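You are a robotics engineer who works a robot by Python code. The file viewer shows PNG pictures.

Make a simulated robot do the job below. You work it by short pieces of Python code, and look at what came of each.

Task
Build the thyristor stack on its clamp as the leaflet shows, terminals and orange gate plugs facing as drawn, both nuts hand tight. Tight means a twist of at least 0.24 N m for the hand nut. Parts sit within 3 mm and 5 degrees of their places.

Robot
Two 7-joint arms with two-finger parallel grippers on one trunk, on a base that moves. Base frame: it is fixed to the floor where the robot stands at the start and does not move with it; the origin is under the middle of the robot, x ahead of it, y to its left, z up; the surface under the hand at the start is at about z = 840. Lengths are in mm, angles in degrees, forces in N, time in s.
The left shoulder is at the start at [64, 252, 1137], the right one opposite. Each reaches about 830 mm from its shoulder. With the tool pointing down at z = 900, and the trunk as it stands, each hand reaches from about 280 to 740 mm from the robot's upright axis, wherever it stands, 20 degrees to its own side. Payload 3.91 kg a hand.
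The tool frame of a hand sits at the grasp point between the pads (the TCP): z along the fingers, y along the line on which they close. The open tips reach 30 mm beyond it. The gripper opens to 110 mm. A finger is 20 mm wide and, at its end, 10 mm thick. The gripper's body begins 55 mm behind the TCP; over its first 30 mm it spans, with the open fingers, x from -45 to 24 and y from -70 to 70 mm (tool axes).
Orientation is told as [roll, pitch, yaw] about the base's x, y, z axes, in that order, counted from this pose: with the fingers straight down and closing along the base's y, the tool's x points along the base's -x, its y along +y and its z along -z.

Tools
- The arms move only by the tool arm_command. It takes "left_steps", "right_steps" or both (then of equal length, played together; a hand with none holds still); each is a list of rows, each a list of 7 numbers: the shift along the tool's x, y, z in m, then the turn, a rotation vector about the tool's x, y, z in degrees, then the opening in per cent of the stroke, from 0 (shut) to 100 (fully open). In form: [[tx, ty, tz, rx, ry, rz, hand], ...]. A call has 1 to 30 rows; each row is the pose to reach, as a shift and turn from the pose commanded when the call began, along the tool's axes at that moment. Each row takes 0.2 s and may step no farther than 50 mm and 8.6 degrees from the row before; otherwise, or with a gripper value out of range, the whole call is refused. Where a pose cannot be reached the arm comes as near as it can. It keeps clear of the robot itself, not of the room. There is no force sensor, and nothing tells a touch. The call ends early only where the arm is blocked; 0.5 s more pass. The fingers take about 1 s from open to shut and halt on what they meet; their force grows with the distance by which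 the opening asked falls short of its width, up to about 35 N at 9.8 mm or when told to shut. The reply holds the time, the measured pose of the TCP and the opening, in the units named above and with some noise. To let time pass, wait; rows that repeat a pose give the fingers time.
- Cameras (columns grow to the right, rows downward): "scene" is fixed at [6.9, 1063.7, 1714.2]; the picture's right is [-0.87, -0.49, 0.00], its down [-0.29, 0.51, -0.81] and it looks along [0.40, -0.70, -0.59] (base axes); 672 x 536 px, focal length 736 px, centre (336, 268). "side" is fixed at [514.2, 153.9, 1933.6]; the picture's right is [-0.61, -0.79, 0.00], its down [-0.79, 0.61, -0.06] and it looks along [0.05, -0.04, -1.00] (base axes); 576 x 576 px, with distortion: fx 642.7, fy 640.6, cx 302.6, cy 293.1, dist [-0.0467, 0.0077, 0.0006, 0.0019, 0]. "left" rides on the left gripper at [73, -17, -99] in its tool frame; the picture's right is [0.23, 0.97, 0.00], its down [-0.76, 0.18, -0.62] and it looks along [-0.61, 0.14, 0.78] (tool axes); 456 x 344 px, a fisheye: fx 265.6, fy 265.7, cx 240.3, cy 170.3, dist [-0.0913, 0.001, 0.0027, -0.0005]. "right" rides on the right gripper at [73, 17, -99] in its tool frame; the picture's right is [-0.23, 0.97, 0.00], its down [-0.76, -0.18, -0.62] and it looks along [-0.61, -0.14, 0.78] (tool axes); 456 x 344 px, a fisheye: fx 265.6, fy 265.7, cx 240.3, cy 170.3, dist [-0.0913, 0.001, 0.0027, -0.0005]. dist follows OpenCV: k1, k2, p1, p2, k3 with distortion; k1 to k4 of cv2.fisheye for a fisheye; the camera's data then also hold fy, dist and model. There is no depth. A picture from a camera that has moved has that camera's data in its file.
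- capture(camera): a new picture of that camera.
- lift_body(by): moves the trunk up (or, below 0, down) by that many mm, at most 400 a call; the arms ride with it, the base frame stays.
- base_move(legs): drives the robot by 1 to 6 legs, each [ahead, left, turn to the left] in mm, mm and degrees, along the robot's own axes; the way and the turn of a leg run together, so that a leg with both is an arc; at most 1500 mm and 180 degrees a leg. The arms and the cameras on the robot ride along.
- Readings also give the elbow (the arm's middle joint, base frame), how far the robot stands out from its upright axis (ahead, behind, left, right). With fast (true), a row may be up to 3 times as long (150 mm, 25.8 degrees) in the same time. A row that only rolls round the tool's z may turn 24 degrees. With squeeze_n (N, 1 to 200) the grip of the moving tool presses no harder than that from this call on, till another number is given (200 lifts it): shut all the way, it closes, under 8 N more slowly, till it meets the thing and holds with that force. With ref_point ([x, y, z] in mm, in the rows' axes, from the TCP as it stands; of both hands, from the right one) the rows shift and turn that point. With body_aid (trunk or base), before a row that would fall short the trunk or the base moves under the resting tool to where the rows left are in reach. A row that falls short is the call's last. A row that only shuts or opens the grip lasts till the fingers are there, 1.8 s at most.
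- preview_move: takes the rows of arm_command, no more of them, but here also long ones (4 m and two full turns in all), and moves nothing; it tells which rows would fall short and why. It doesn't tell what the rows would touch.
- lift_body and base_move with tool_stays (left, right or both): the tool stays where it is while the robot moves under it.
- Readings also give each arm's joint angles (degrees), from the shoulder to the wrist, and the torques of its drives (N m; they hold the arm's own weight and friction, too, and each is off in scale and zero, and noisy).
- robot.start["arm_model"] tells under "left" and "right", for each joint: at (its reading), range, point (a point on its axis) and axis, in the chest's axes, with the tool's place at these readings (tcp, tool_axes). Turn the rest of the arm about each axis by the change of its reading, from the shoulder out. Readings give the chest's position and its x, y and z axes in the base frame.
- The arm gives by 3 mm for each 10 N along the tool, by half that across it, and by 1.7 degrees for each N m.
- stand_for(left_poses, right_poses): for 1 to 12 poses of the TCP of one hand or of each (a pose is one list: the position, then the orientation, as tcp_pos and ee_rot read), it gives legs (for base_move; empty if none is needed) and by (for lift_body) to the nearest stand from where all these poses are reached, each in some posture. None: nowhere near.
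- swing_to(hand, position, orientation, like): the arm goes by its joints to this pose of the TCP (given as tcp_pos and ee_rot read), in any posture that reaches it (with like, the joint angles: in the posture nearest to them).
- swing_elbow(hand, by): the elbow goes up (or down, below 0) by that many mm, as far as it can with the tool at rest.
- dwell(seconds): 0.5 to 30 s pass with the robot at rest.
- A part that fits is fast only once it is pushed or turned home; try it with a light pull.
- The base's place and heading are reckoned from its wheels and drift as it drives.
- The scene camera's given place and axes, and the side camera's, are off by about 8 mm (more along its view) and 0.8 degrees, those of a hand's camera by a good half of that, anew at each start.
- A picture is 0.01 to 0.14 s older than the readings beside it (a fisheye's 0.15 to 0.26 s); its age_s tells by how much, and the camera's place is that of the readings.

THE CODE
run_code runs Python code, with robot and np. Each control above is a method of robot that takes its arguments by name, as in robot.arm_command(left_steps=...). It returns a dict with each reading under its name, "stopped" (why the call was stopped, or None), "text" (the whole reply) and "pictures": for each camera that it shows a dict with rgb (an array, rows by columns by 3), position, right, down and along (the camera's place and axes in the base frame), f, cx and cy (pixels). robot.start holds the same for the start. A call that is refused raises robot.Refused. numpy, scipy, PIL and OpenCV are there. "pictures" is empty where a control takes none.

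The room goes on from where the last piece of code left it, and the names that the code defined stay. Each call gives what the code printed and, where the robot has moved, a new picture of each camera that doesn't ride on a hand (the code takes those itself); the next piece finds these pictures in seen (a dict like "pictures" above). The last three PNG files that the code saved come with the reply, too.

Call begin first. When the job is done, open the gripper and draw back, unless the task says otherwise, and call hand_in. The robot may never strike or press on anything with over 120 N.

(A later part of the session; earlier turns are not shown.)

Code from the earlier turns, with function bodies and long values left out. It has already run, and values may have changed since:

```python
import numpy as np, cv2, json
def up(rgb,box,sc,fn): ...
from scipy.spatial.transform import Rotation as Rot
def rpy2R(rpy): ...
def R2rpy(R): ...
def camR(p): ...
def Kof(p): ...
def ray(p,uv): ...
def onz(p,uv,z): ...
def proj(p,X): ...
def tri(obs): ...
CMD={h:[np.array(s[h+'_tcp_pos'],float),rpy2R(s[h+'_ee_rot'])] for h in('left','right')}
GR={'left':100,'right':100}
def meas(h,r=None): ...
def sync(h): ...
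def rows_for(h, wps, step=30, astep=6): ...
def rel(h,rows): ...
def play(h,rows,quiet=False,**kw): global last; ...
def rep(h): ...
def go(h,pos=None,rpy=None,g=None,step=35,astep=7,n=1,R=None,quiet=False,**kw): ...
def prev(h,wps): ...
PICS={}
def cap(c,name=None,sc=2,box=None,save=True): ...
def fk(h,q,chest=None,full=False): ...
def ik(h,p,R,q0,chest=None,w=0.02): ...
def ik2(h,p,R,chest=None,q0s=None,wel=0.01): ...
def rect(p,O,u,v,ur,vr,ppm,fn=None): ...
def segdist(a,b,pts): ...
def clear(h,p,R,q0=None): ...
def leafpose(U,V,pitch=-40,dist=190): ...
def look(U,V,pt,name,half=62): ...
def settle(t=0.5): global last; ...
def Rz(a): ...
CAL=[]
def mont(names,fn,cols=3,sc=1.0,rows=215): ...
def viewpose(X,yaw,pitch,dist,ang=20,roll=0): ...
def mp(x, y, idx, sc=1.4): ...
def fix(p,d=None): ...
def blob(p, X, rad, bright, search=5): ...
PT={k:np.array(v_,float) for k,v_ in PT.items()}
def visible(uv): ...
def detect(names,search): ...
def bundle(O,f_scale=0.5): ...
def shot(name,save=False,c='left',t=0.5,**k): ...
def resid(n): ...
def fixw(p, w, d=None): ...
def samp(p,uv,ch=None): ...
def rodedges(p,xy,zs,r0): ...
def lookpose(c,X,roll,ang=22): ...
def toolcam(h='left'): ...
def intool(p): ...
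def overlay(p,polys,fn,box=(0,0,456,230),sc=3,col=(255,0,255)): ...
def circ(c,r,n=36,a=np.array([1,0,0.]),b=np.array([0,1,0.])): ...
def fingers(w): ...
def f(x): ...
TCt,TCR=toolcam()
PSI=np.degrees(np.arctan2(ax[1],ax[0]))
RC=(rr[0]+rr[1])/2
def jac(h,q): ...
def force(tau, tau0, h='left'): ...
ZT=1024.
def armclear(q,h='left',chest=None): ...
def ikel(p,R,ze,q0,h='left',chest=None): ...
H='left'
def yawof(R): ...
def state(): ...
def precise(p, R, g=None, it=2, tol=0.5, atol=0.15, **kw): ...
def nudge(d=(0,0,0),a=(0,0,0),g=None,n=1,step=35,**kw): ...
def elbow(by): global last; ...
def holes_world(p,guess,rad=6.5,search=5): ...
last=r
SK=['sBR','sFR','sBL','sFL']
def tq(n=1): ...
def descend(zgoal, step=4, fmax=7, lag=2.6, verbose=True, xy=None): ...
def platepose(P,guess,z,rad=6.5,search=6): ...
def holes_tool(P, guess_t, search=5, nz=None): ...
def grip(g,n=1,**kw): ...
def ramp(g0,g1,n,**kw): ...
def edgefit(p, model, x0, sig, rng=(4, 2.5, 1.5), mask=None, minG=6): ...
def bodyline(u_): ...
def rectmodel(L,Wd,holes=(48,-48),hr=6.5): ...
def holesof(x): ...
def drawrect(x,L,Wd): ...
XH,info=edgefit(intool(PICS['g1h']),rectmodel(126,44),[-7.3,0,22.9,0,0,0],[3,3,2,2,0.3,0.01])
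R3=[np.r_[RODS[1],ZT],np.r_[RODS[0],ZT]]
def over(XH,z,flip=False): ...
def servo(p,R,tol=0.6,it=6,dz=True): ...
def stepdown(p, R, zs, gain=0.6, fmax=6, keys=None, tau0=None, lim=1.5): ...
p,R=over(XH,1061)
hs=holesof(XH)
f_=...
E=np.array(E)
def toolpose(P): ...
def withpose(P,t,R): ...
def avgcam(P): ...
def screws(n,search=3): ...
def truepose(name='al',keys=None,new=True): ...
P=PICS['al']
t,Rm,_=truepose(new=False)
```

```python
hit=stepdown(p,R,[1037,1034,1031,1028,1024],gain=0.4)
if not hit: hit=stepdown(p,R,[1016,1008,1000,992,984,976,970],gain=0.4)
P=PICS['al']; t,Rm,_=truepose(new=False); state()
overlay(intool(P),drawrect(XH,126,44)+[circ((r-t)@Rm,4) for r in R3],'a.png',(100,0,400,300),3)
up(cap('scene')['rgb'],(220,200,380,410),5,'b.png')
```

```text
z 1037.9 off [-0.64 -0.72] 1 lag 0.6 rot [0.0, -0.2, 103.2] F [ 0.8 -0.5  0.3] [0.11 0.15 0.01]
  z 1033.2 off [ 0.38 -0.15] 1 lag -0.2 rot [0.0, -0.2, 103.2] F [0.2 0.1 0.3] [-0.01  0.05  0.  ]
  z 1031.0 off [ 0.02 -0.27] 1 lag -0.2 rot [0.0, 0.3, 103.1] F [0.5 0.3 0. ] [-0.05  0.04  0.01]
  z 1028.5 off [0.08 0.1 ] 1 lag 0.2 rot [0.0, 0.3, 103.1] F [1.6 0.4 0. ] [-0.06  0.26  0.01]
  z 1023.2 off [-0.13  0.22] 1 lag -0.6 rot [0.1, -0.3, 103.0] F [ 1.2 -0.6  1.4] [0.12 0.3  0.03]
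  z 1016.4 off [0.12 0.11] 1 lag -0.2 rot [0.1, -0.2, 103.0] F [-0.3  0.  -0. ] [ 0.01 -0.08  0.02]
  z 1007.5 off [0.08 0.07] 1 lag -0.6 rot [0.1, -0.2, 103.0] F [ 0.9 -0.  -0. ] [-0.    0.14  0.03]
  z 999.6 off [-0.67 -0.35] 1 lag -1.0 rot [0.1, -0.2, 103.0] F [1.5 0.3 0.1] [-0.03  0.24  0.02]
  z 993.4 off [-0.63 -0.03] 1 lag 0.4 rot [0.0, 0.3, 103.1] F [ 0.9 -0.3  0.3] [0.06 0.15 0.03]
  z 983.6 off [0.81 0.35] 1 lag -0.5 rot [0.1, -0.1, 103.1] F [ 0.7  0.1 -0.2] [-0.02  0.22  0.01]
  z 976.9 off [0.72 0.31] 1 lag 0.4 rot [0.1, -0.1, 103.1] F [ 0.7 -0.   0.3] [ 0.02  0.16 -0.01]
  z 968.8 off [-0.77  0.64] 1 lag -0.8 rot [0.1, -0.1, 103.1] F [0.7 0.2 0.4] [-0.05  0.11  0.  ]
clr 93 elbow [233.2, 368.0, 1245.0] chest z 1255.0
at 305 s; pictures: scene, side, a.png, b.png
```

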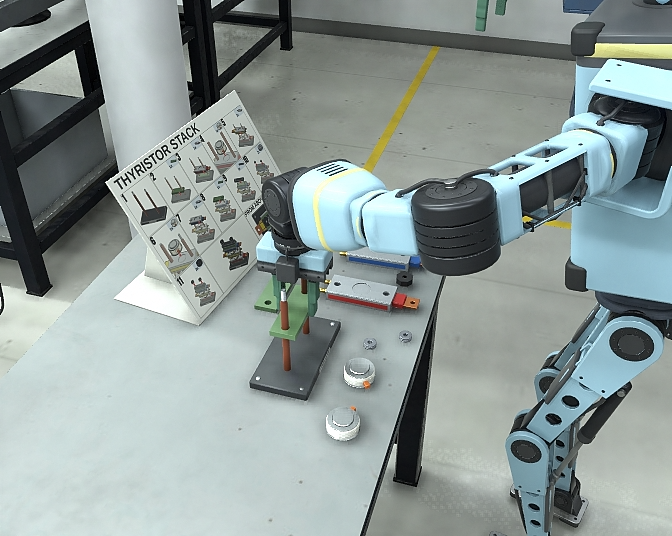

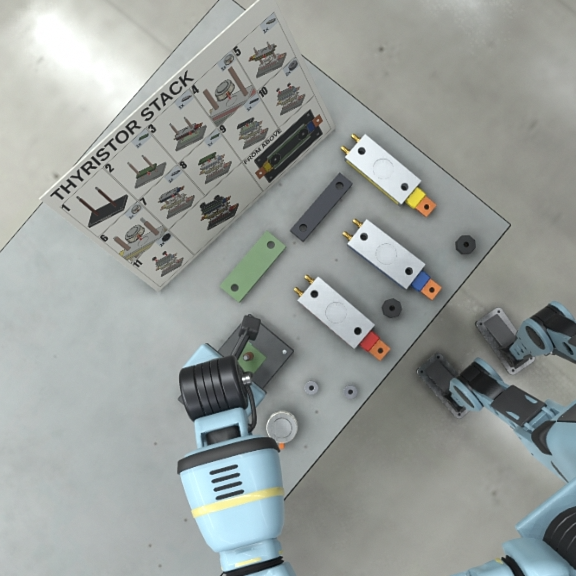

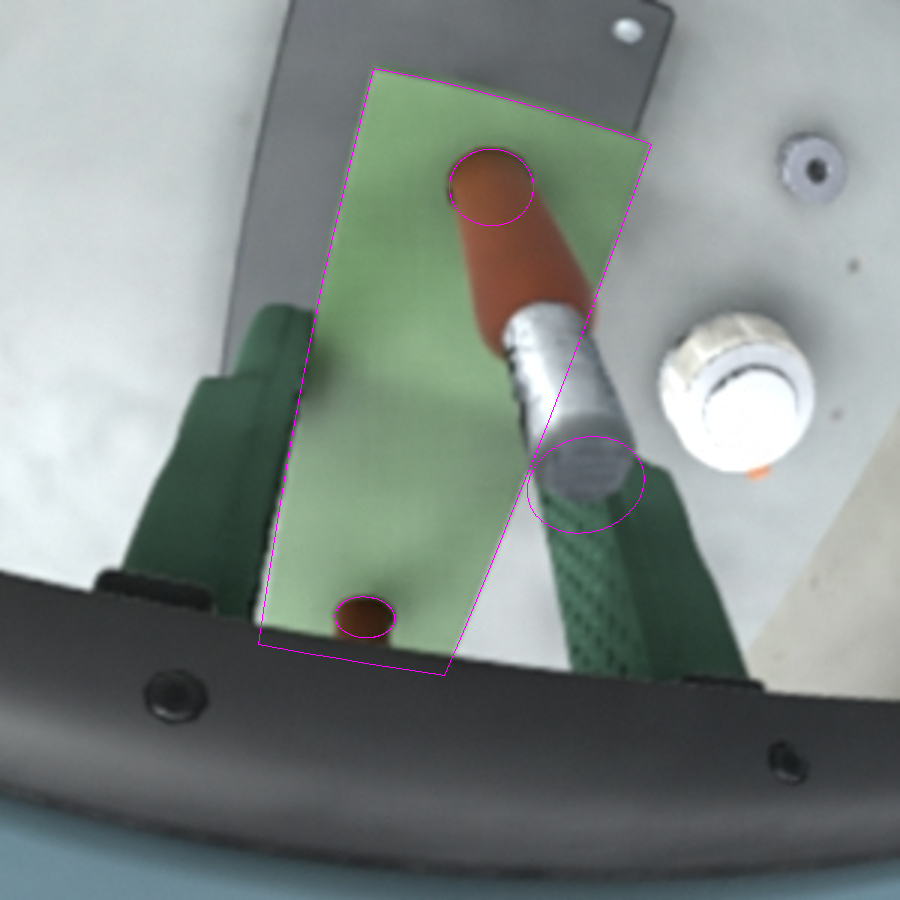

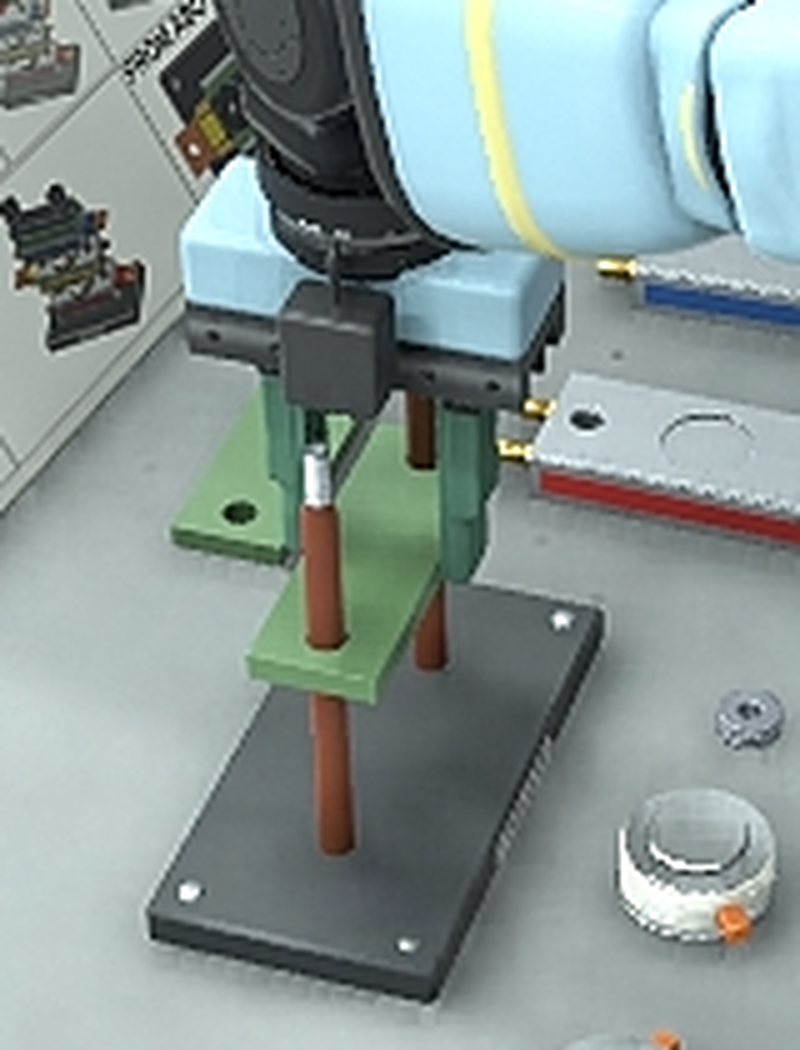

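```python
hit=stepdown(p,R,[966,963,960,956,952,944,936,930,926,922,918,914,910,907,904],gain=0.4,fmax=5)
P=PICS['al']; t,Rm,_=truepose(new=False); state()
overlay(intool(P),drawrect(XH,126,44),'a.png',(100,0,456,344),2.5)
up(cap('scene')['rgb'],(220,220,380,410),5,'b.png')
```

```text
z 966.4 off [-0.36  0.77] 1 lag -0.4 rot [0.1, -0.1, 103.1] F [ 0.1 -0.  -0.8] [-0.02 -0.04  0.01]
  z 962.8 off [ 0.14 -0.01] 1 lag -0.6 rot [0.1, -0.1, 103.1] F [-0.3  0.2 -0. ] [-0.05 -0.05 -0.01]
  z 960.2 off [-0.07  0.26] 1 lag -0.4 rot [0.1, -0.1, 103.1] F [ 0.5 -0.1 -0.7] [-0.01  0.08  0.01]
  z 955.9 off [0.1  0.41] 1 lag -0.6 rot [0.1, -0.1, 103.1] F [ 1.1 -0.4 -0.8] [0.02 0.18 0.01]
  z 952.1 off [-0.02 -0.3 ] 1 lag -0.5 rot [0.1, -0.1, 103.1] F [ 0.8 -0.5 -0.6] [0.07 0.13 0.02]
  z 943.4 off [ 0.18 -0.29] 1 lag -1.1 rot [0.1, -0.1, 103.1] F [ 2.  -0.1 -0.6] [ 0.    0.38 -0.01]
  z 937.3 off [0.4  0.41] 1 lag 0.3 rot [-0.5, 0.2, 103.0] F [ 1.9 -0.6 -1. ] [ 0.07  0.45 -0.01]
  z 929.1 off [-0.06 -0.18] 1 lag -0.6 rot [0.1, 0.1, 103.0] F [ 3.2 -0.8 -0.7] [ 0.14  0.59 -0.  ]
  z 926.7 off [-0.    0.06] 1 lag 0.1 rot [0.1, 0.1, 103.0] F [ 2.3 -0.9 -0.4] [0.11 0.41 0.  ]
  z 921.7 off [-0.22  0.21] 1 lag -0.3 rot [0.1, 0.1, 103.0] F [ 2.2 -0.6 -0.7] [0.08 0.38 0.01]
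  z 917.7 off [-0.57 -0.21] 1 lag -0.6 rot [0.0, 0.1, 103.0] F [ 4.9 -0.5 -1.3] [ 0.15  0.6  -0.02]
  z 914.1 off [-0.49 -0.06] 1 lag -0.6 rot [0.1, 0.1, 103.0] F [ 3.7 -0.4 -1.1] [ 0.07  0.65 -0.01]
  z 910.3 off [ 0.   -0.26] 1 lag -0.2 rot [0.1, 0.0, 103.0] F [ 3.4  0.8 -1. ] [0.38 0.74 0.02]
  z 906.2 off [-0.38 -0.19] 1 lag -1.1 rot [0.0, 0.1, 103.0] F [ 4.3 -1.1 -1.7] [0.2  0.82 0.03]
  z 903.8 off [ 0.   -0.16] 1 lag -1.2 rot [0.0, 0.0, 103.0] F [ 3.6  0.8 -0.9] [0.26 0.77 0.01]
clr 33 elbow [251.1, 359.0, 1227.9] chest z 1255.0
at 332 s; pictures: scene, side, a.png, b.png
```

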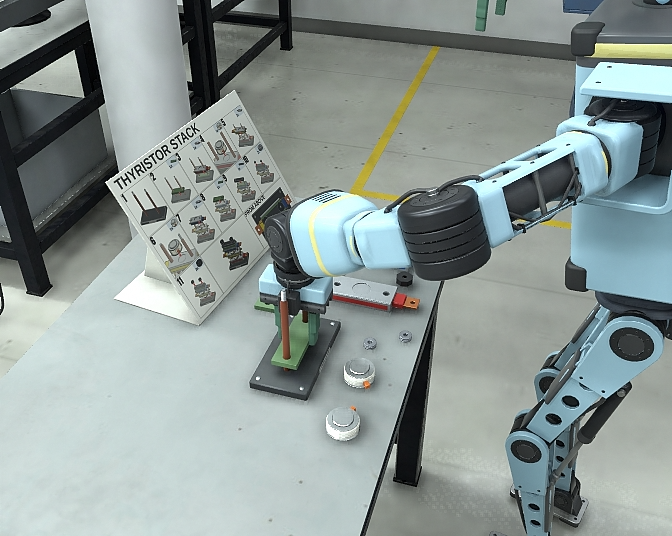

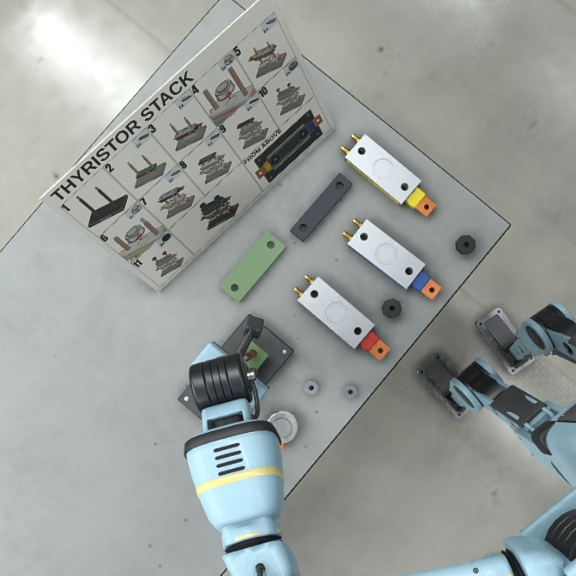

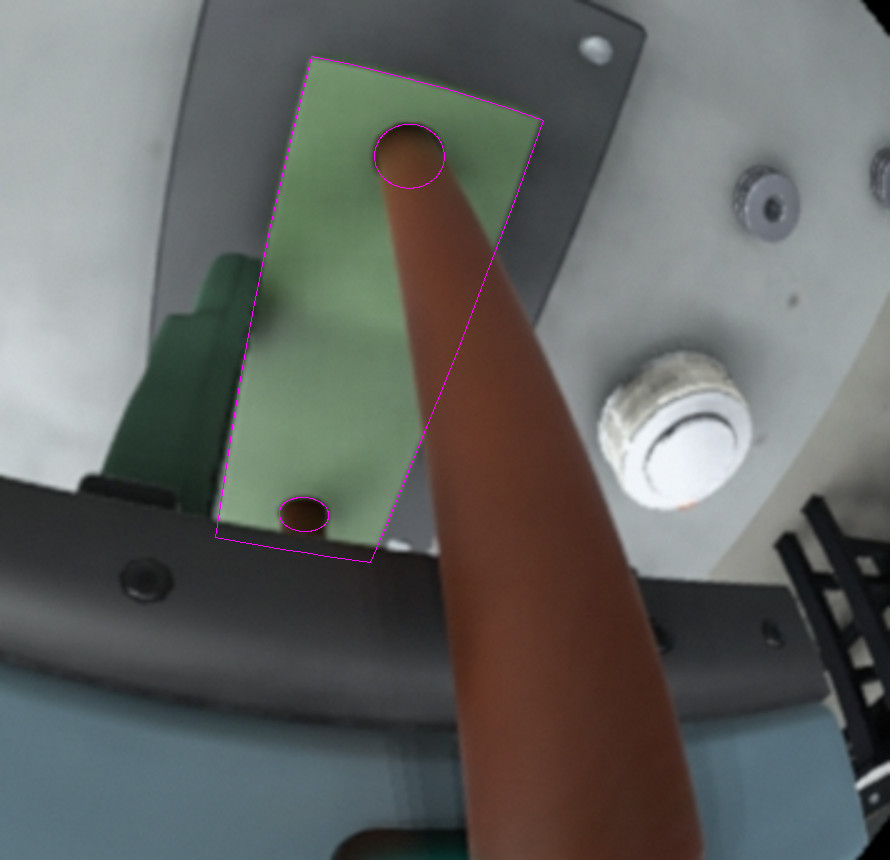

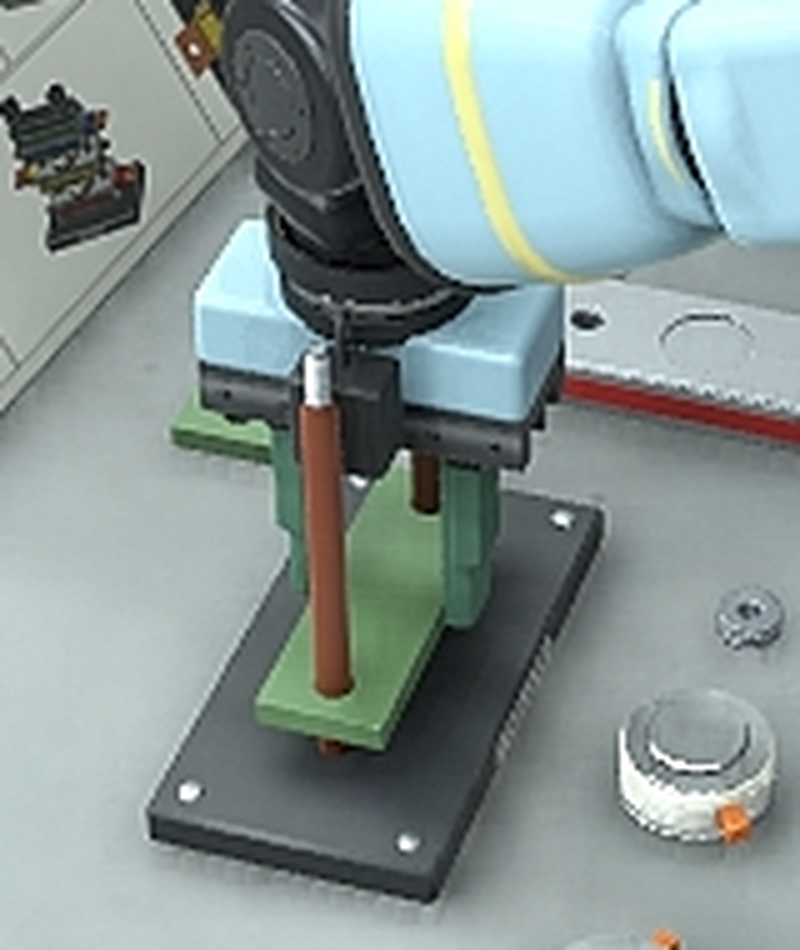

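```python
p2=p+R@[0,-0.6,0]
hit=stepdown(p2,R,list(np.arange(902.3,887,-1.5)),gain=0.3,fmax=3.0,tau0=tq(3))
state(); up(cap('scene')['rgb'],(220,220,380,410),5,'b.png')
```

```text
z 903.4 off [-0.14 -0.16] 1 lag -0.1 rot [-0.1, 0.1, 103.0] F [ 1.5 -1.9 -0.6] [-0.    0.19 -0.  ]
  z 900.2 off [-0.66 -0.28] 1 lag -0.8 rot [0.0, 0.1, 103.0] F [ 1.1 -2.4 -0.5] [-0.07  0.08 -0.  ]
  z 900.2 off [-0.23  0.01] 1 lag 0.1 rot [0.0, 0.1, 103.0] F [-0.5 -2.5  0.4] [-0.03 -0.15  0.01]
  z 897.6 off [-0.22  0.16] 1 lag -0.0 rot [0.0, 0.1, 103.0] F [ 1.4 -2.3 -0.9] [-0.11  0.17 -0.  ]
  z 895.9 off [-0.01  0.34] 1 lag -0.4 rot [0.0, 0.1, 102.9] F [-0.8 -3.  -0.3] [-0.05  0.07 -0.05]
  z 894.5 off [-0.11  0.42] 1 lag -0.8 rot [0.0, 0.0, 103.0] F [ 0.3 -2.4  0.1] [-0.15  0.06 -0.04]
  z 894.1 off [-0.16  0.48] 1 lag 0.0 rot [0.0, 0.0, 103.0] F [ 0.4 -2.5 -0. ] [-0.09 -0.03 -0.01]
  z 892.1 off [ 0.34 -0.28] 1 lag 0.3 rot [0.1, 0.0, 103.0] F [-0.3 -0.5 -0. ] [ 0.01  0.13 -0.02]
  z 890.3 off [-0.1  -0.46] 1 lag 0.3 rot [0.0, -0.1, 103.0] F [ 2.1  1.  -0.3] [ 0.02  0.34 -0.05]
  z 889.1 off [ 0.15 -0.24] 1 lag 0.6 rot [0.1, 0.0, 103.0] F [-0.4 -0.2  0.4] [ 0.02  0.19 -0.05]
  z 888.9 off [ 0.39 -0.24] 1 lag 2.2 rot [0.0, -0.1, 103.0] F [-0.5  0.3  4.2] [ 0.06  0.41 -0.07]
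CONTACT
clr 20 elbow [259.0, 359.0, 1219.9] chest z 1255.8
at 351 s; pictures: scene, side, b.png
```

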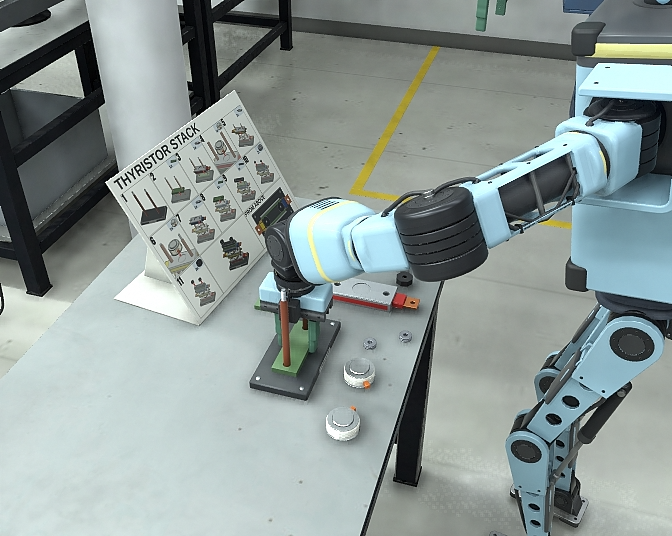

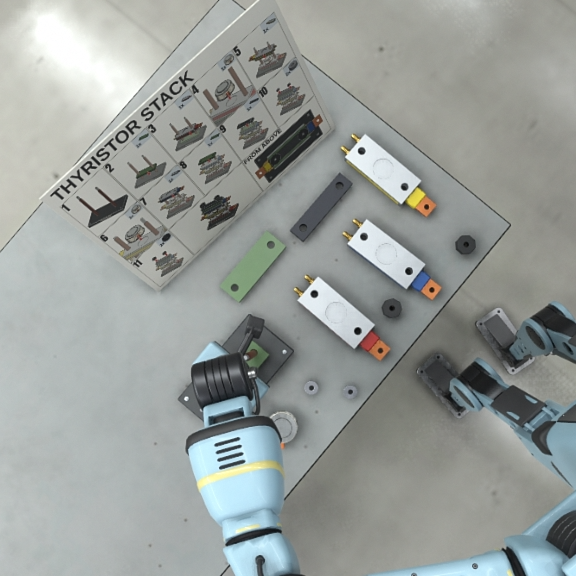

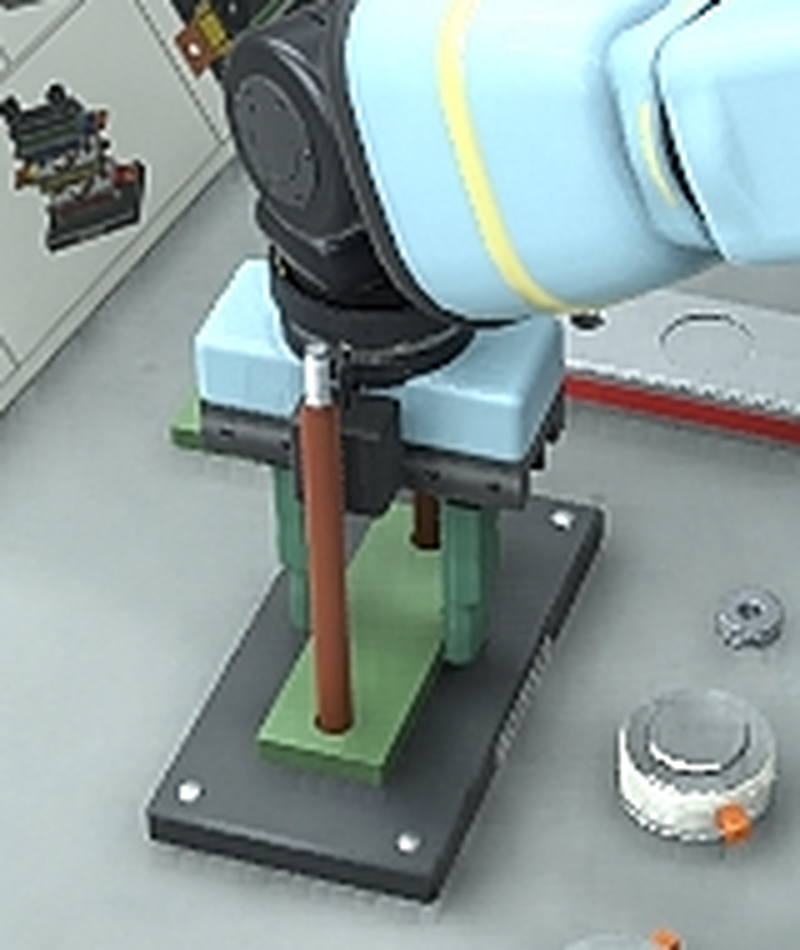

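```python
def rise(p,zs,keys=None,gain=0.5):
    tau0=tq(); t,Rm,n=truepose(keys=keys)
    for z in zs:
        e=p-t; r=nudge(np.r_[np.clip(gain*e[:2],-1.5,1.5),z-t[2]],step=8); F=force(tq(),tau0); t,Rm,n=truepose(keys=keys)
        print('  z',round(t[2],1),'off',(t-p)[:2],n,'F',F[:3].round(1))
        if r['stopped'] or F[2]<-9: print('CAUGHT'); return True
nudge((0,0,1.5)); ramp(38,50,4)
rise(p2,[895,905,925,950,980,1020,1065])
go(H,[523,254,1095],[0,0,PSI],g=70); P=shot('chk',save=True)
def seated(n,L,Wd,z,holes=(48,-48)):
    t,Rm,k=truepose(n,new=False); f_=withpose(PICS[n],t,Rm)
    x,info=edgefit(f_,rectmodel(L,Wd,holes=()),[RC[0],RC[1],z,PSI,0,0],[3,3,2,2,0.02,0.02]); print('centre off',x[:2]-RC,'z',x[2],'yaw off',x[3]-PSI,info,k); return x
seated('chk',126,44,866)
```

```text
width 54.4 [519.3 283.3 888.7] [0.0, 0.1, 103.0]
  z 893.8 off [-0.29 -0.25] 1 F [-1.1 -0.   0.2]
  z 905.0 off [0.35 0.61] 1 F [-1.8  0.2  0.6]
  z 925.4 off [ 0.28 -0.25] 1 F [-3.2  0.3  0.6]
  z 950.6 off [ 0.02 -1.08] 2 F [-4.   0.9  0.2]
  z 978.6 off [0.04 0.71] 2 F [-5.3  1.7 -0.4]
  z 1020.2 off [1.05 0.1 ] 2 F [-7.7  2.2 -0.7]
  z 1065.2 off [0.56 0.32] 3 F [-9.7  2.2 -1.8]
left t 370.5 pos [ 523.3  252.9 1095.9] rot [-0.1, 0.1, 103.0] w 76.6 err [ 0.3 -1.1  0.9] aerr [-0.08 -0.12  0.23] q [113.6, 74.1, -101.3, 101.9, -85.7, 91.5, -49.8]
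centre off [ 1.01 -0.14] z 865.0369817719265 yaw off -0.0017166697255248664 {'n': 81, 'of': 84, 'mad': 0.1} 4
at 371 s; pictures: scene, side, chk.png
```

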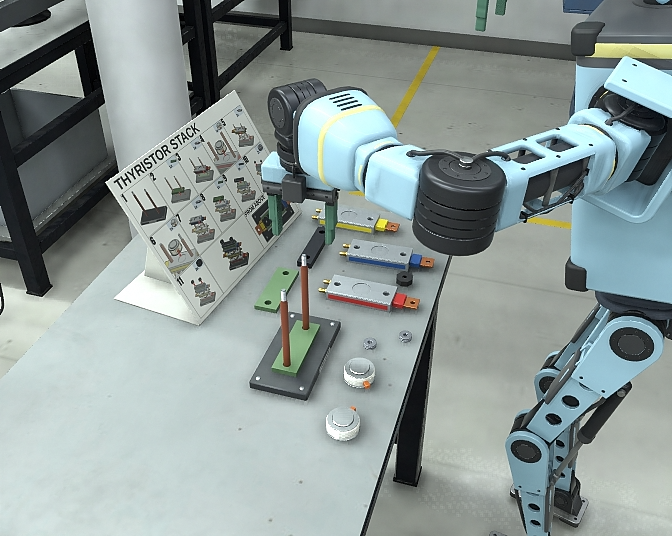

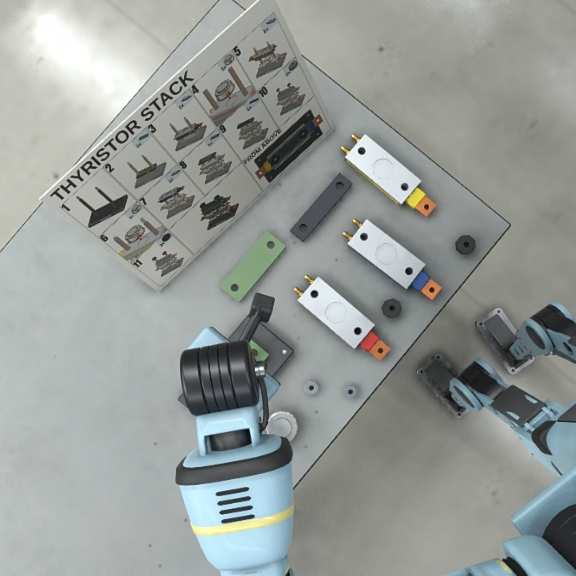

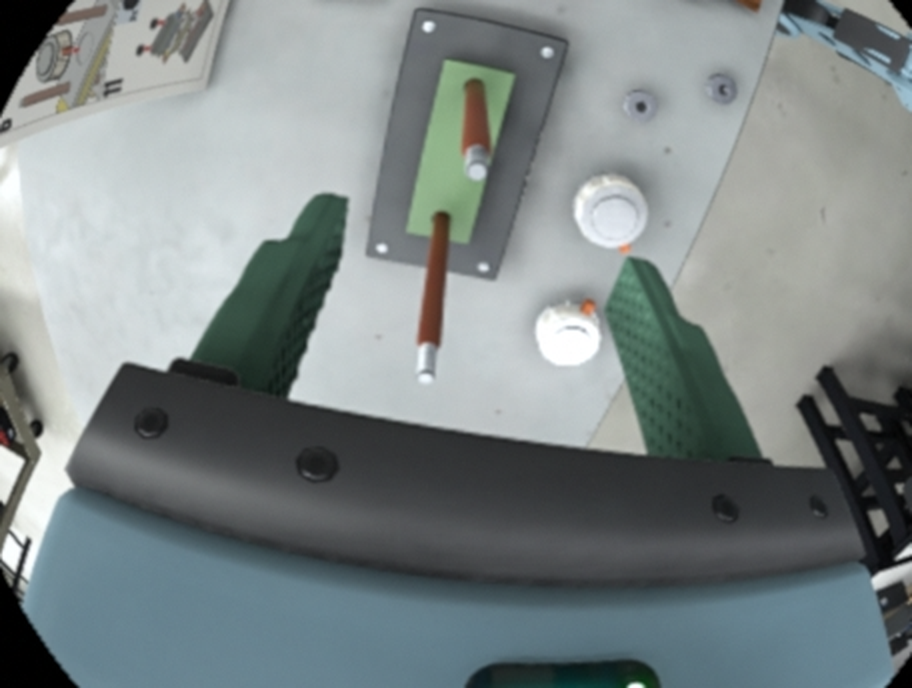

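```python
def avgpose(P):
    tc,Rc=toolpose(P); return (tc+P['tcp'][0])/2,Rc
def partfit(P,c,yaw,z,L,Wd,rng=(7,4,2),sigz=0.5):
    f_=avgcam(P); x,info=edgefit(f_,rectmodel(L,Wd),[c[0],c[1],z,yaw,0,0],[5,5,sigz*0.2,4,0.01,0.01],rng=rng); return x,info
def safez(z=1085):
    if CMD[H][0][2]<z-1: go(H,[CMD[H][0][0],CMD[H][0][1],z],quiet=True,step=25)
def keepelbow(zmin):
    if last['left_elbow'][2]<zmin-8: elbow(zmin-last['left_elbow'][2])
def hover(c,yaw,ztop,L,Wd,off=7.5,name='hv'):
    Pg=np.r_[c[:2],0]-off*Rz(yaw)[:,0]; g=(Wd+16)/1.1
    go(H,[Pg[0],Pg[1],CMD[H][0][2]],[0,0,yaw],g=g,quiet=True)
    go(H,[Pg[0],Pg[1],ztop+110],quiet=True); keepelbow(1225); P=shot(name); x,info=partfit(P,c,yaw,ztop,L,Wd,rng=(8,4,2)); print('far',x,info)
    Pg=np.r_[x[:2],0]-off*Rz(x[3])[:,0]
    go(H,[Pg[0],Pg[1],ztop+50],[0,0,x[3]],step=20,quiet=True); P=shot(name); x,info=partfit(P,x,x[3],ztop,L,Wd); t,Rm=avgpose(P)
    print('near',x,info,'in tool',(x[:3]-t)@Rm); state()
    overlay(avgcam(P),drawrect(x,L,Wd),'a.png',(60,0,420,240),2.8); return x
def stepto(xg,L,Wd,zs,off=7.5,name='hv',fmax=6):
    # lower around the part, re-measuring it at each step
    tau0=tq(); P=PICS[name]; t,Rm=avgpose(P); x=xg
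    for z in zs:
        goal=x[:3]-off*Rz(x[3])[:,0]; e=goal-t; a=np.degrees(Rot.from_matrix(rpy2R([0,0,x[3]])@Rm.T).as_rotvec()); a[np.abs(a)<0.15]=0
        r=nudge(np.r_[np.clip(0.6*e[:2],-2,2),z-t[2]],0.5*a,n=2); F=force(tq(),tau0)
        P=shot(name); t,Rm=avgpose(P); x,info=partfit(P,x,x[3],xg[2],L,Wd,rng=(4,2))
        print('  z',round(t[2],1),'part in tool',(x[:3]-t)@Rm,'dyaw',round((x[3]-yawof(Rm)+180)%360-180,2),info,'F',F[:3].round(1))
        if r['stopped'] or F[2]>fmax or info['mad']>0.6 or info['n']<55 or np.linalg.norm(x[:2]-xg[:2])>4: print('CHECK'); overlay(avgcam(P),drawrect(x,L,Wd),'a.png',(60,0,420,240),2.8); return None
    overlay(avgcam(P),drawrect(x,L,Wd),'a.png',(60,0,420,240),2.8); return x
xr=hover(np.array([498.8,92.2]),12.5,860,126,54)
```

```text
far [499.32  93.19 860.01  12.02  -0.     0.  ] {'n': 139, 'of': 140, 'mad': 0.1}
near [498.44  93.   861.16  11.98  -0.    -0.  ] {'n': 138, 'of': 140, 'mad': 0.19} in tool [-8.48  3.12 48.43]
clr 106 elbow [317.1, 318.1, 1213.1] chest z 1256.5
at 377 s; pictures: scene, side, a.png
```

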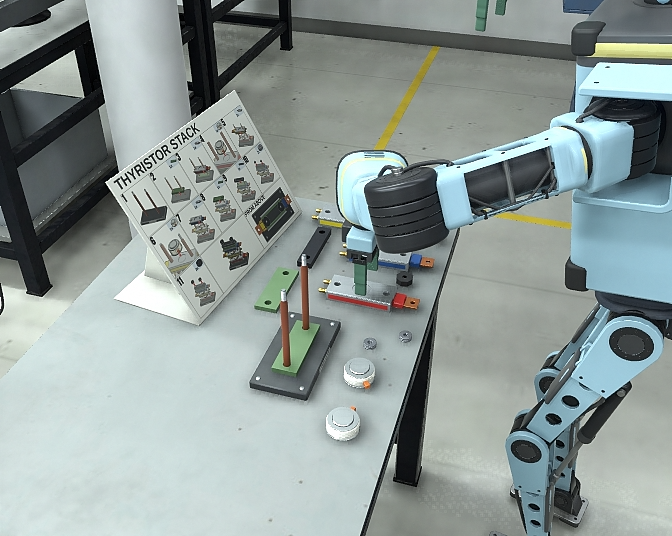

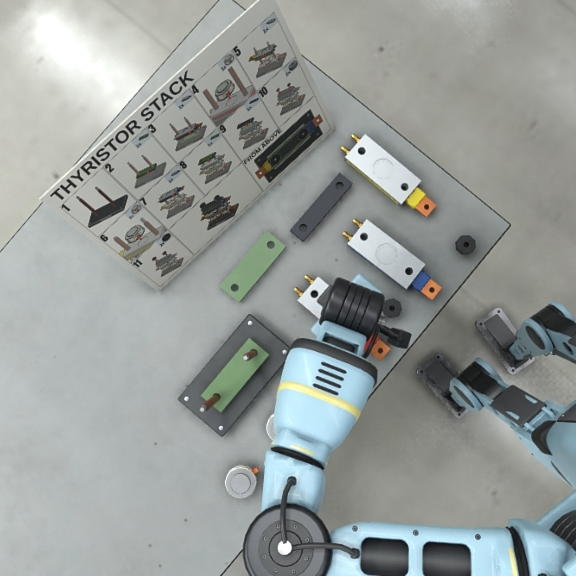

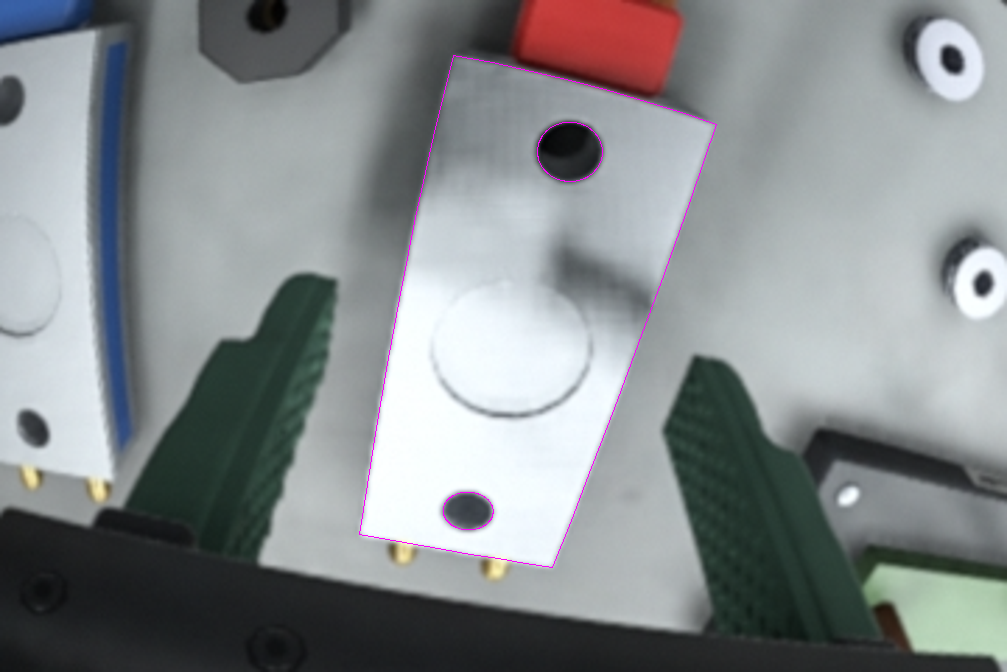

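```python
xr[2]=860
x=stepto(xr,126,54,[902,896,891,886,881,876.5])
def grab(Wd,L,sq=200,lift=25):
    global XH,TAU_E
    P=PICS['hv']; t,Rm=avgpose(P)
    ramp(GR[H],(Wd-3)/1.1,5,squeeze_n=sq); grip(0,3); 
    P=shot('held0'); 
    nudge((0,0,lift),step=8); P=shot('held')
    return P
def inhand(n,L,Wd,x0,sp=0.3):
    x,info=edgefit(intool(PICS[n]),rectmodel(L,Wd),x0,[3,3,0.3,2,sp,0.01]); print(n,x,info,'w',PICS[n]['rd']['left_grip_width']); return x
if x is not None:
    zt=avgpose(PICS['hv'])[0][2]-860
    grab(54,126); inhand('held0',126,54,[-7.5,0,zt,0,0,0]); XH=inhand('held',126,54,[-7.5,0,zt,0,0,0])
    overlay(intool(PICS['held']),drawrect(XH,126,54),'a.png',(100,0,400,240),3.5)
```

```text
z 901.8 part in tool [-7.41  1.5  40.89] dyaw 0.16 {'n': 140, 'of': 140, 'mad': 0.2} F [-0.5  1.3  1.2]
  z 896.8 part in tool [-7.6   0.41 35.83] dyaw 0.18 {'n': 139, 'of': 140, 'mad': 0.18} F [0.1 0.8 1. ]
  z 890.9 part in tool [-7.65 -0.47 30.07] dyaw -0.08 {'n': 125, 'of': 140, 'mad': 0.22} F [ 0.  -0.1  1.2]
  z 885.1 part in tool [-6.61  0.22 24.34] dyaw -0.07 {'n': 121, 'of': 140, 'mad': 0.25} F [ 0.5 -0.4  0.8]
  z 881.3 part in tool [-7.29  0.28 20.76] dyaw -0.05 {'n': 109, 'of': 140, 'mad': 0.18} F [0.7 0.2 1.2]
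  z 876.7 part in tool [-7.17  0.31 16.01] dyaw -0.04 {'n': 101, 'of': 140, 'mad': 0.19} F [ 0.9 -0.1  0.6]
width 54.0 [491.7  92.6 875.9] [-0.2, 0.2, 12.2]
width 54.0 [491.7  92.6 875.9] [-0.2, 0.2, 12.2]
held0 [-7.13  0.34 16.03  0.13 -0.48  0.  ] {'n': 97, 'of': 140, 'mad': 0.2} w 54.0
held [-7.2   0.35 16.21  0.16 -0.63  0.  ] {'n': 99, 'of': 140, 'mad': 0.19} w 54.0
at 394 s; pictures: scene, side, a.png
```

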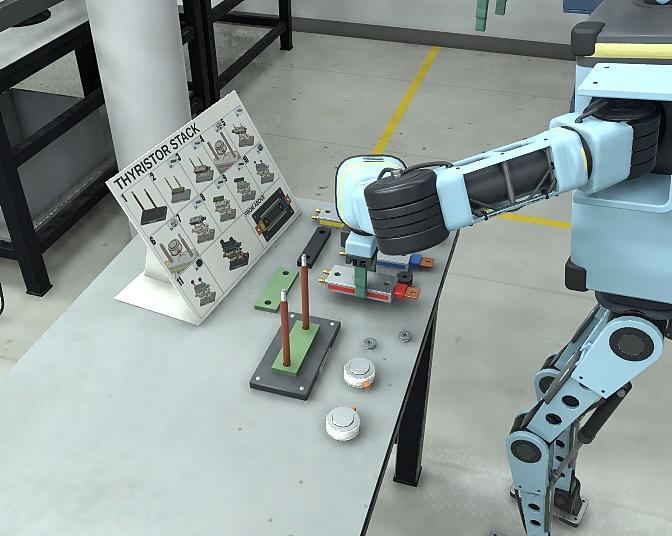

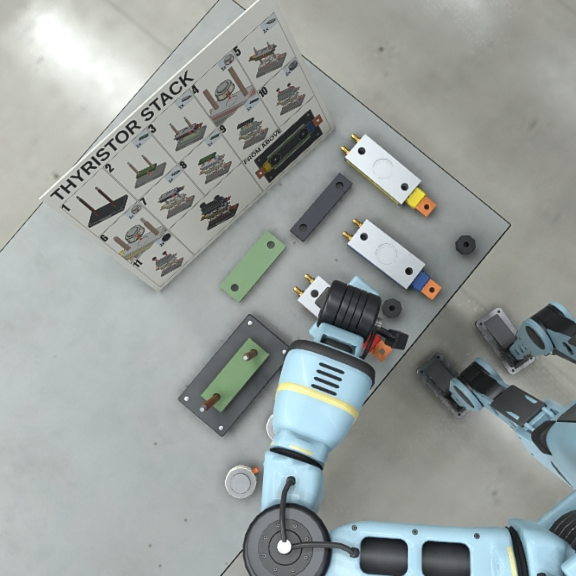

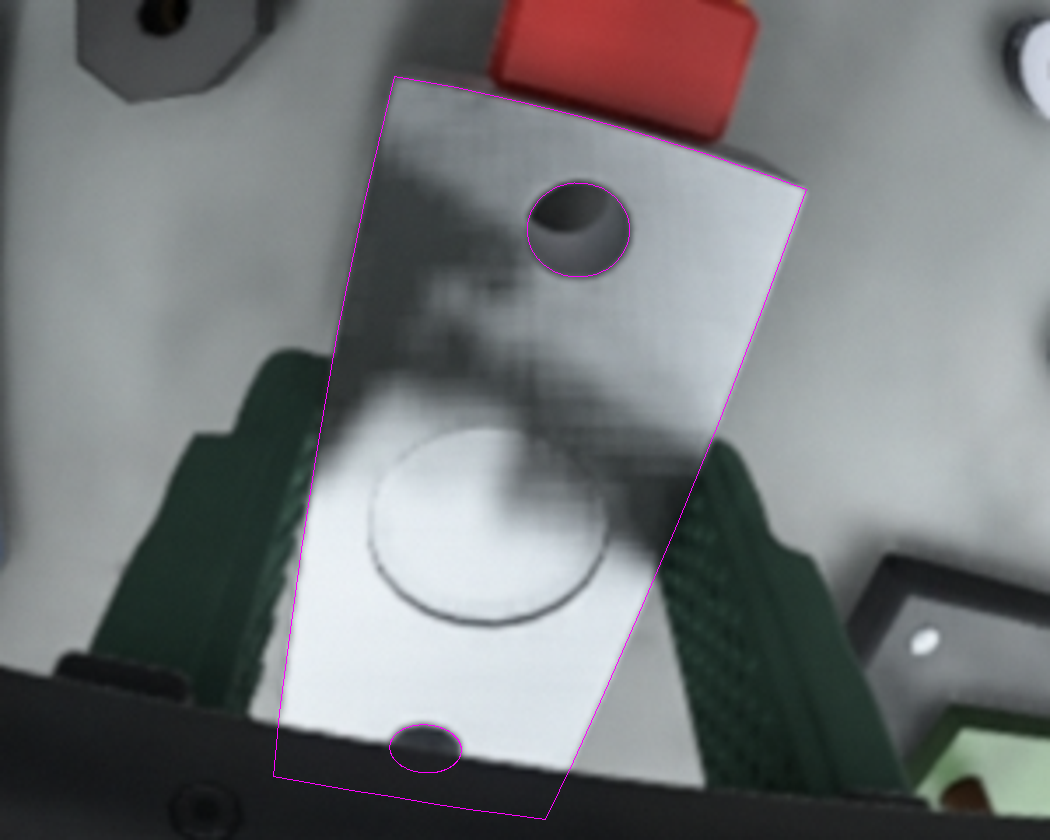

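```python
BL_=[]
for n in ['m0','m1','m2','m3','m4','chk','al']:
    t,Rm,k=truepose(n,new=False)
    if k: BL_.append(t-avgpose(PICS[n])[0])
print(np.array(BL_)); BIAS=np.mean(BL_,0); print(BIAS)
BLOG=list(BL_)
def truepose(name='al',keys=None,new=True):
    P=shot(name) if new else PICS[name]; sw=screws(name); t,R=avgpose(P)
    if keys is not None: sw={k:v_ for k,v_ in sw.items() if k in keys}
    if not sw: return t+BIAS,R,0
    d=np.mean([v_-PT[k] for k,v_ in sw.items()],0)
    if new: BLOG.append(-d)
    return t-d,R,len(sw)
def over(XH,z,flip=False):
    R=rpy2R([0,0,PSI+XH[3]+(180 if flip else 0)]); c=XH[:3]; p=np.r_[RC,0]-R@c; p[2]=z; return p,R
def carry(XH,thick):
    safez(1092); p,R=over(XH,ZT+XH[2]+thick+22)
    go(H,[p[0],p[1],max(1092,p[2])],R=R,step=25,astep=5); nudge((0,0,p[2]-4-CMD[H][0][2]))
    return p,R
def showal(XH,L,Wd,thick,fn='a.png'):
    P=PICS['al']; t,Rm,_=truepose(new=False); hs=holesof(XH)
    overlay(intool(P),drawrect(XH,L,Wd)+[circ(hs[0]+[0,0,thick],6.5)]+[circ((r-t)@Rm,4) for r in R3],fn,(130,0,380,230),4)
p,R=carry(XH,20); print(p)
stepdown(p,R,[1073,1069,1066,1063.5],gain=0.5)
print(inhand('al',126,54,XH)); showal(XH,126,54,20)
```

```text
[[-0.24 -0.99  0.  ]
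 [ 0.23 -0.47  0.  ]
 [ 0.62 -0.42  0.  ]
 [ 0.09 -0.81  0.  ]
 [ 1.19 -0.8   0.  ]
 [-0.62 -0.63  0.  ]
 [ 1.22  0.09  0.  ]]
[ 0.36 -0.58  0.  ]
left t 400.2 pos [ 520.6  283.9 1091.1] rot [0.2, 0.1, 102.9] w 54.0 err [ 0.9  -0.16 -0.9 ] aerr [-0.14  0.17 -0.03] q [113.4, 76.4, -101.2, 99.0, -86.4, 91.7, -54.9]
[ 519.7   284.06 1082.21]
  z 1072.0 off [ 0.73 -2.15] 0 lag -1.2 rot [0.2, 0.1, 102.8] F [-0.2 -0.3  0.5] [ 0.06  0.01 -0.05]
  z 1069.9 off [-0.95 -1.25] 0 lag -0.4 rot [0.2, 0.1, 102.8] F [-0.9 -0.   0.3] [ 0.01 -0.12 -0.05]
  z 1065.8 off [ 1.08 -0.63] 0 lag -0.5 rot [0.2, 0.1, 103.3] F [0.6 0.1 0.3] [-0.01  0.16 -0.04]
  z 1063.8 off [-0.51  0.53] 0 lag -0.2 rot [0.2, 0.1, 103.3] F [-0.7  0.   0.2] [-0.04 -0.07 -0.03]
al [-7.15  0.15 16.    0.19 -0.48  0.  ] {'n': 97, 'of': 140, 'mad': 0.21} w 54.0
[-7.15  0.15 16.    0.19 -0.48  0.  ]
at 409 s; pictures: scene, side, a.png
```

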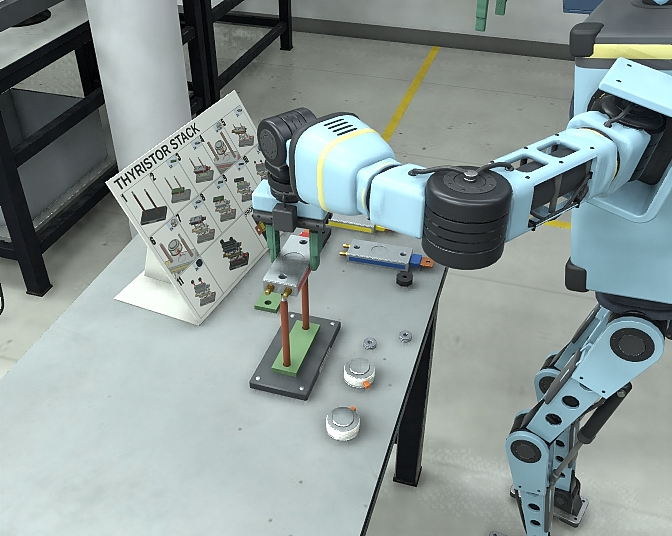

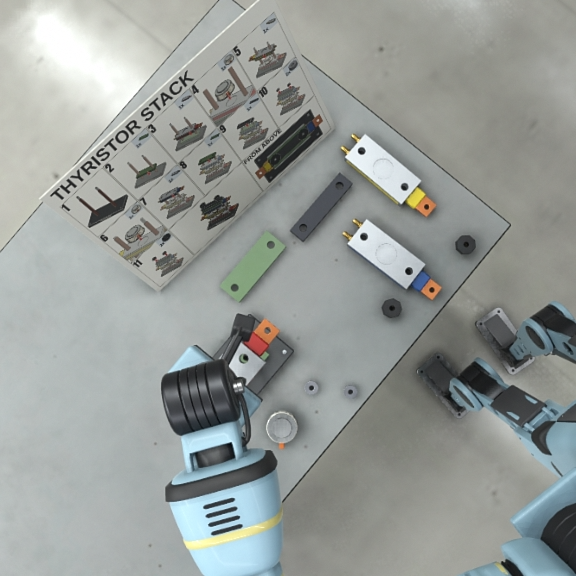

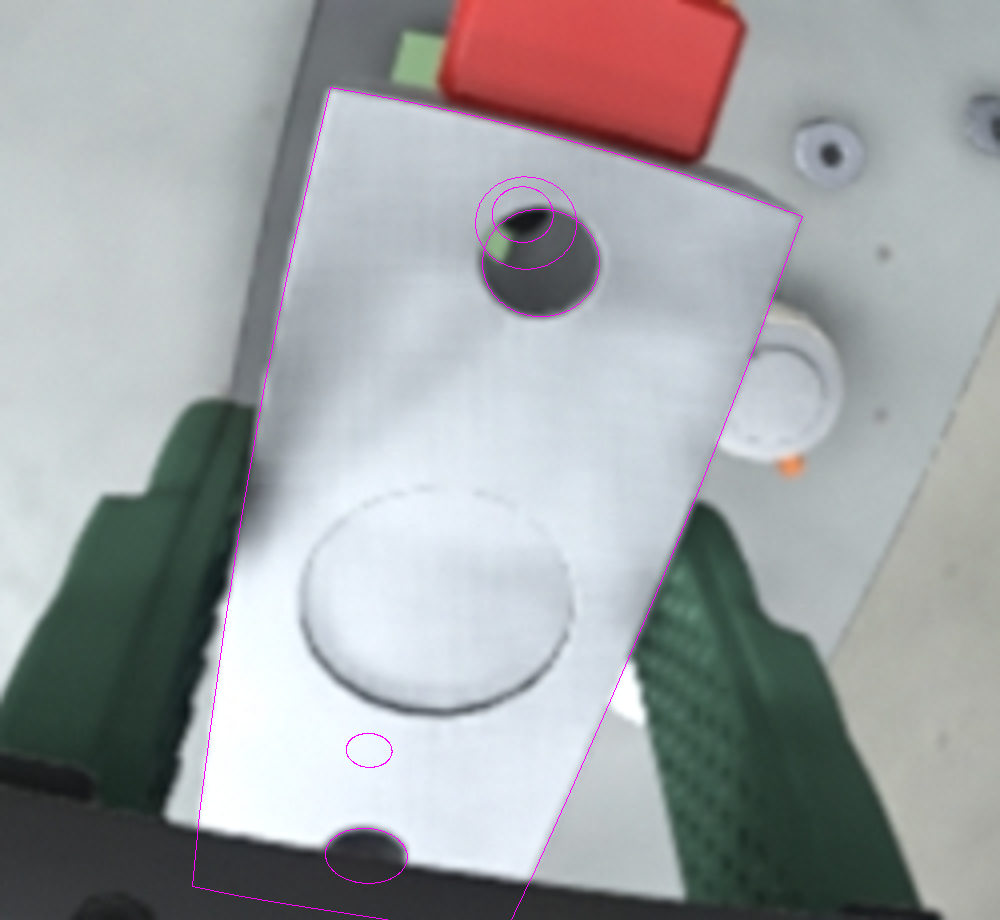

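```python
hit=stepdown(p,R,[1061,1058,1055,1050,1045,1042,1039,1036,1033,1029,1024],gain=0.25,fmax=5)
print(inhand('al',126,54,XH)); showal(XH,126,54,20)
```

```text
z 1060.9 off [-0.57 -0.78] 0 lag -0.2 rot [-0.1, 0.0, 103.0] F [0.6 0.5 0.1] [-0.12  0.16  0.  ]
  z 1057.8 off [ 0.05 -0.74] 0 lag -0.4 rot [-0.1, 0.0, 103.0] F [ 1.3 -0.1  0. ] [-0.04  0.24 -0.01]
  z 1054.8 off [-0.77 -0.72] 0 lag -0.7 rot [0.0, 0.0, 103.0] F [ 1.4 -0.4  0.3] [0.02 0.27 0.02]
  z 1050.7 off [ 0.79 -0.55] 0 lag 0.0 rot [0.0, 0.0, 103.0] F [ 2.3 -0.1  0. ] [-0.    0.42 -0.01]
  z 1044.3 off [ 0.59 -0.39] 0 lag -0.7 rot [-0.1, 0.0, 103.0] F [ 2.7 -0.1 -0.3] [-0.    0.54 -0.01]
  z 1041.7 off [-0.52  0.69] 0 lag -1.0 rot [-0.1, 0.0, 103.0] F [ 1.6 -0.2 -0.3] [-0.01  0.28  0.01]
  z 1039.6 off [-0.27 -0.06] 0 lag -0.3 rot [-0.1, 0.0, 103.0] F [ 2.4 -0.6  0.1] [0.08 0.46 0.  ]
  z 1036.6 off [-0.08  0.23] 0 lag 0.3 rot [0.0, 0.0, 103.0] F [ 2.7 -0.3  0.1] [0.   0.52 0.  ]
  z 1032.3 off [-1.56  0.13] 0 lag -0.4 rot [0.0, 0.0, 103.0] F [ 3.9 -0.7 -0.5] [0.13 0.71 0.03]
  z 1029.6 off [-0.21  0.61] 0 lag 0.2 rot [-0.1, 0.0, 103.0] F [ 4.2 -1.  -0.3] [ 0.18  0.79 -0.01]
  z 1023.2 off [ 0.5 -0.7] 0 lag -0.5 rot [0.0, 0.0, 102.9] F [ 2.9 -0.2 -0.5] [ 0.13  0.83 -0.04]
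al [-7.14  0.12 16.22  0.17 -0.45  0.  ] {'n': 89, 'of': 140, 'mad': 0.21} w 54.0
[-7.14  0.12 16.22  0.17 -0.45  0.  ]
at 429 s; pictures: scene, side, a.png
```

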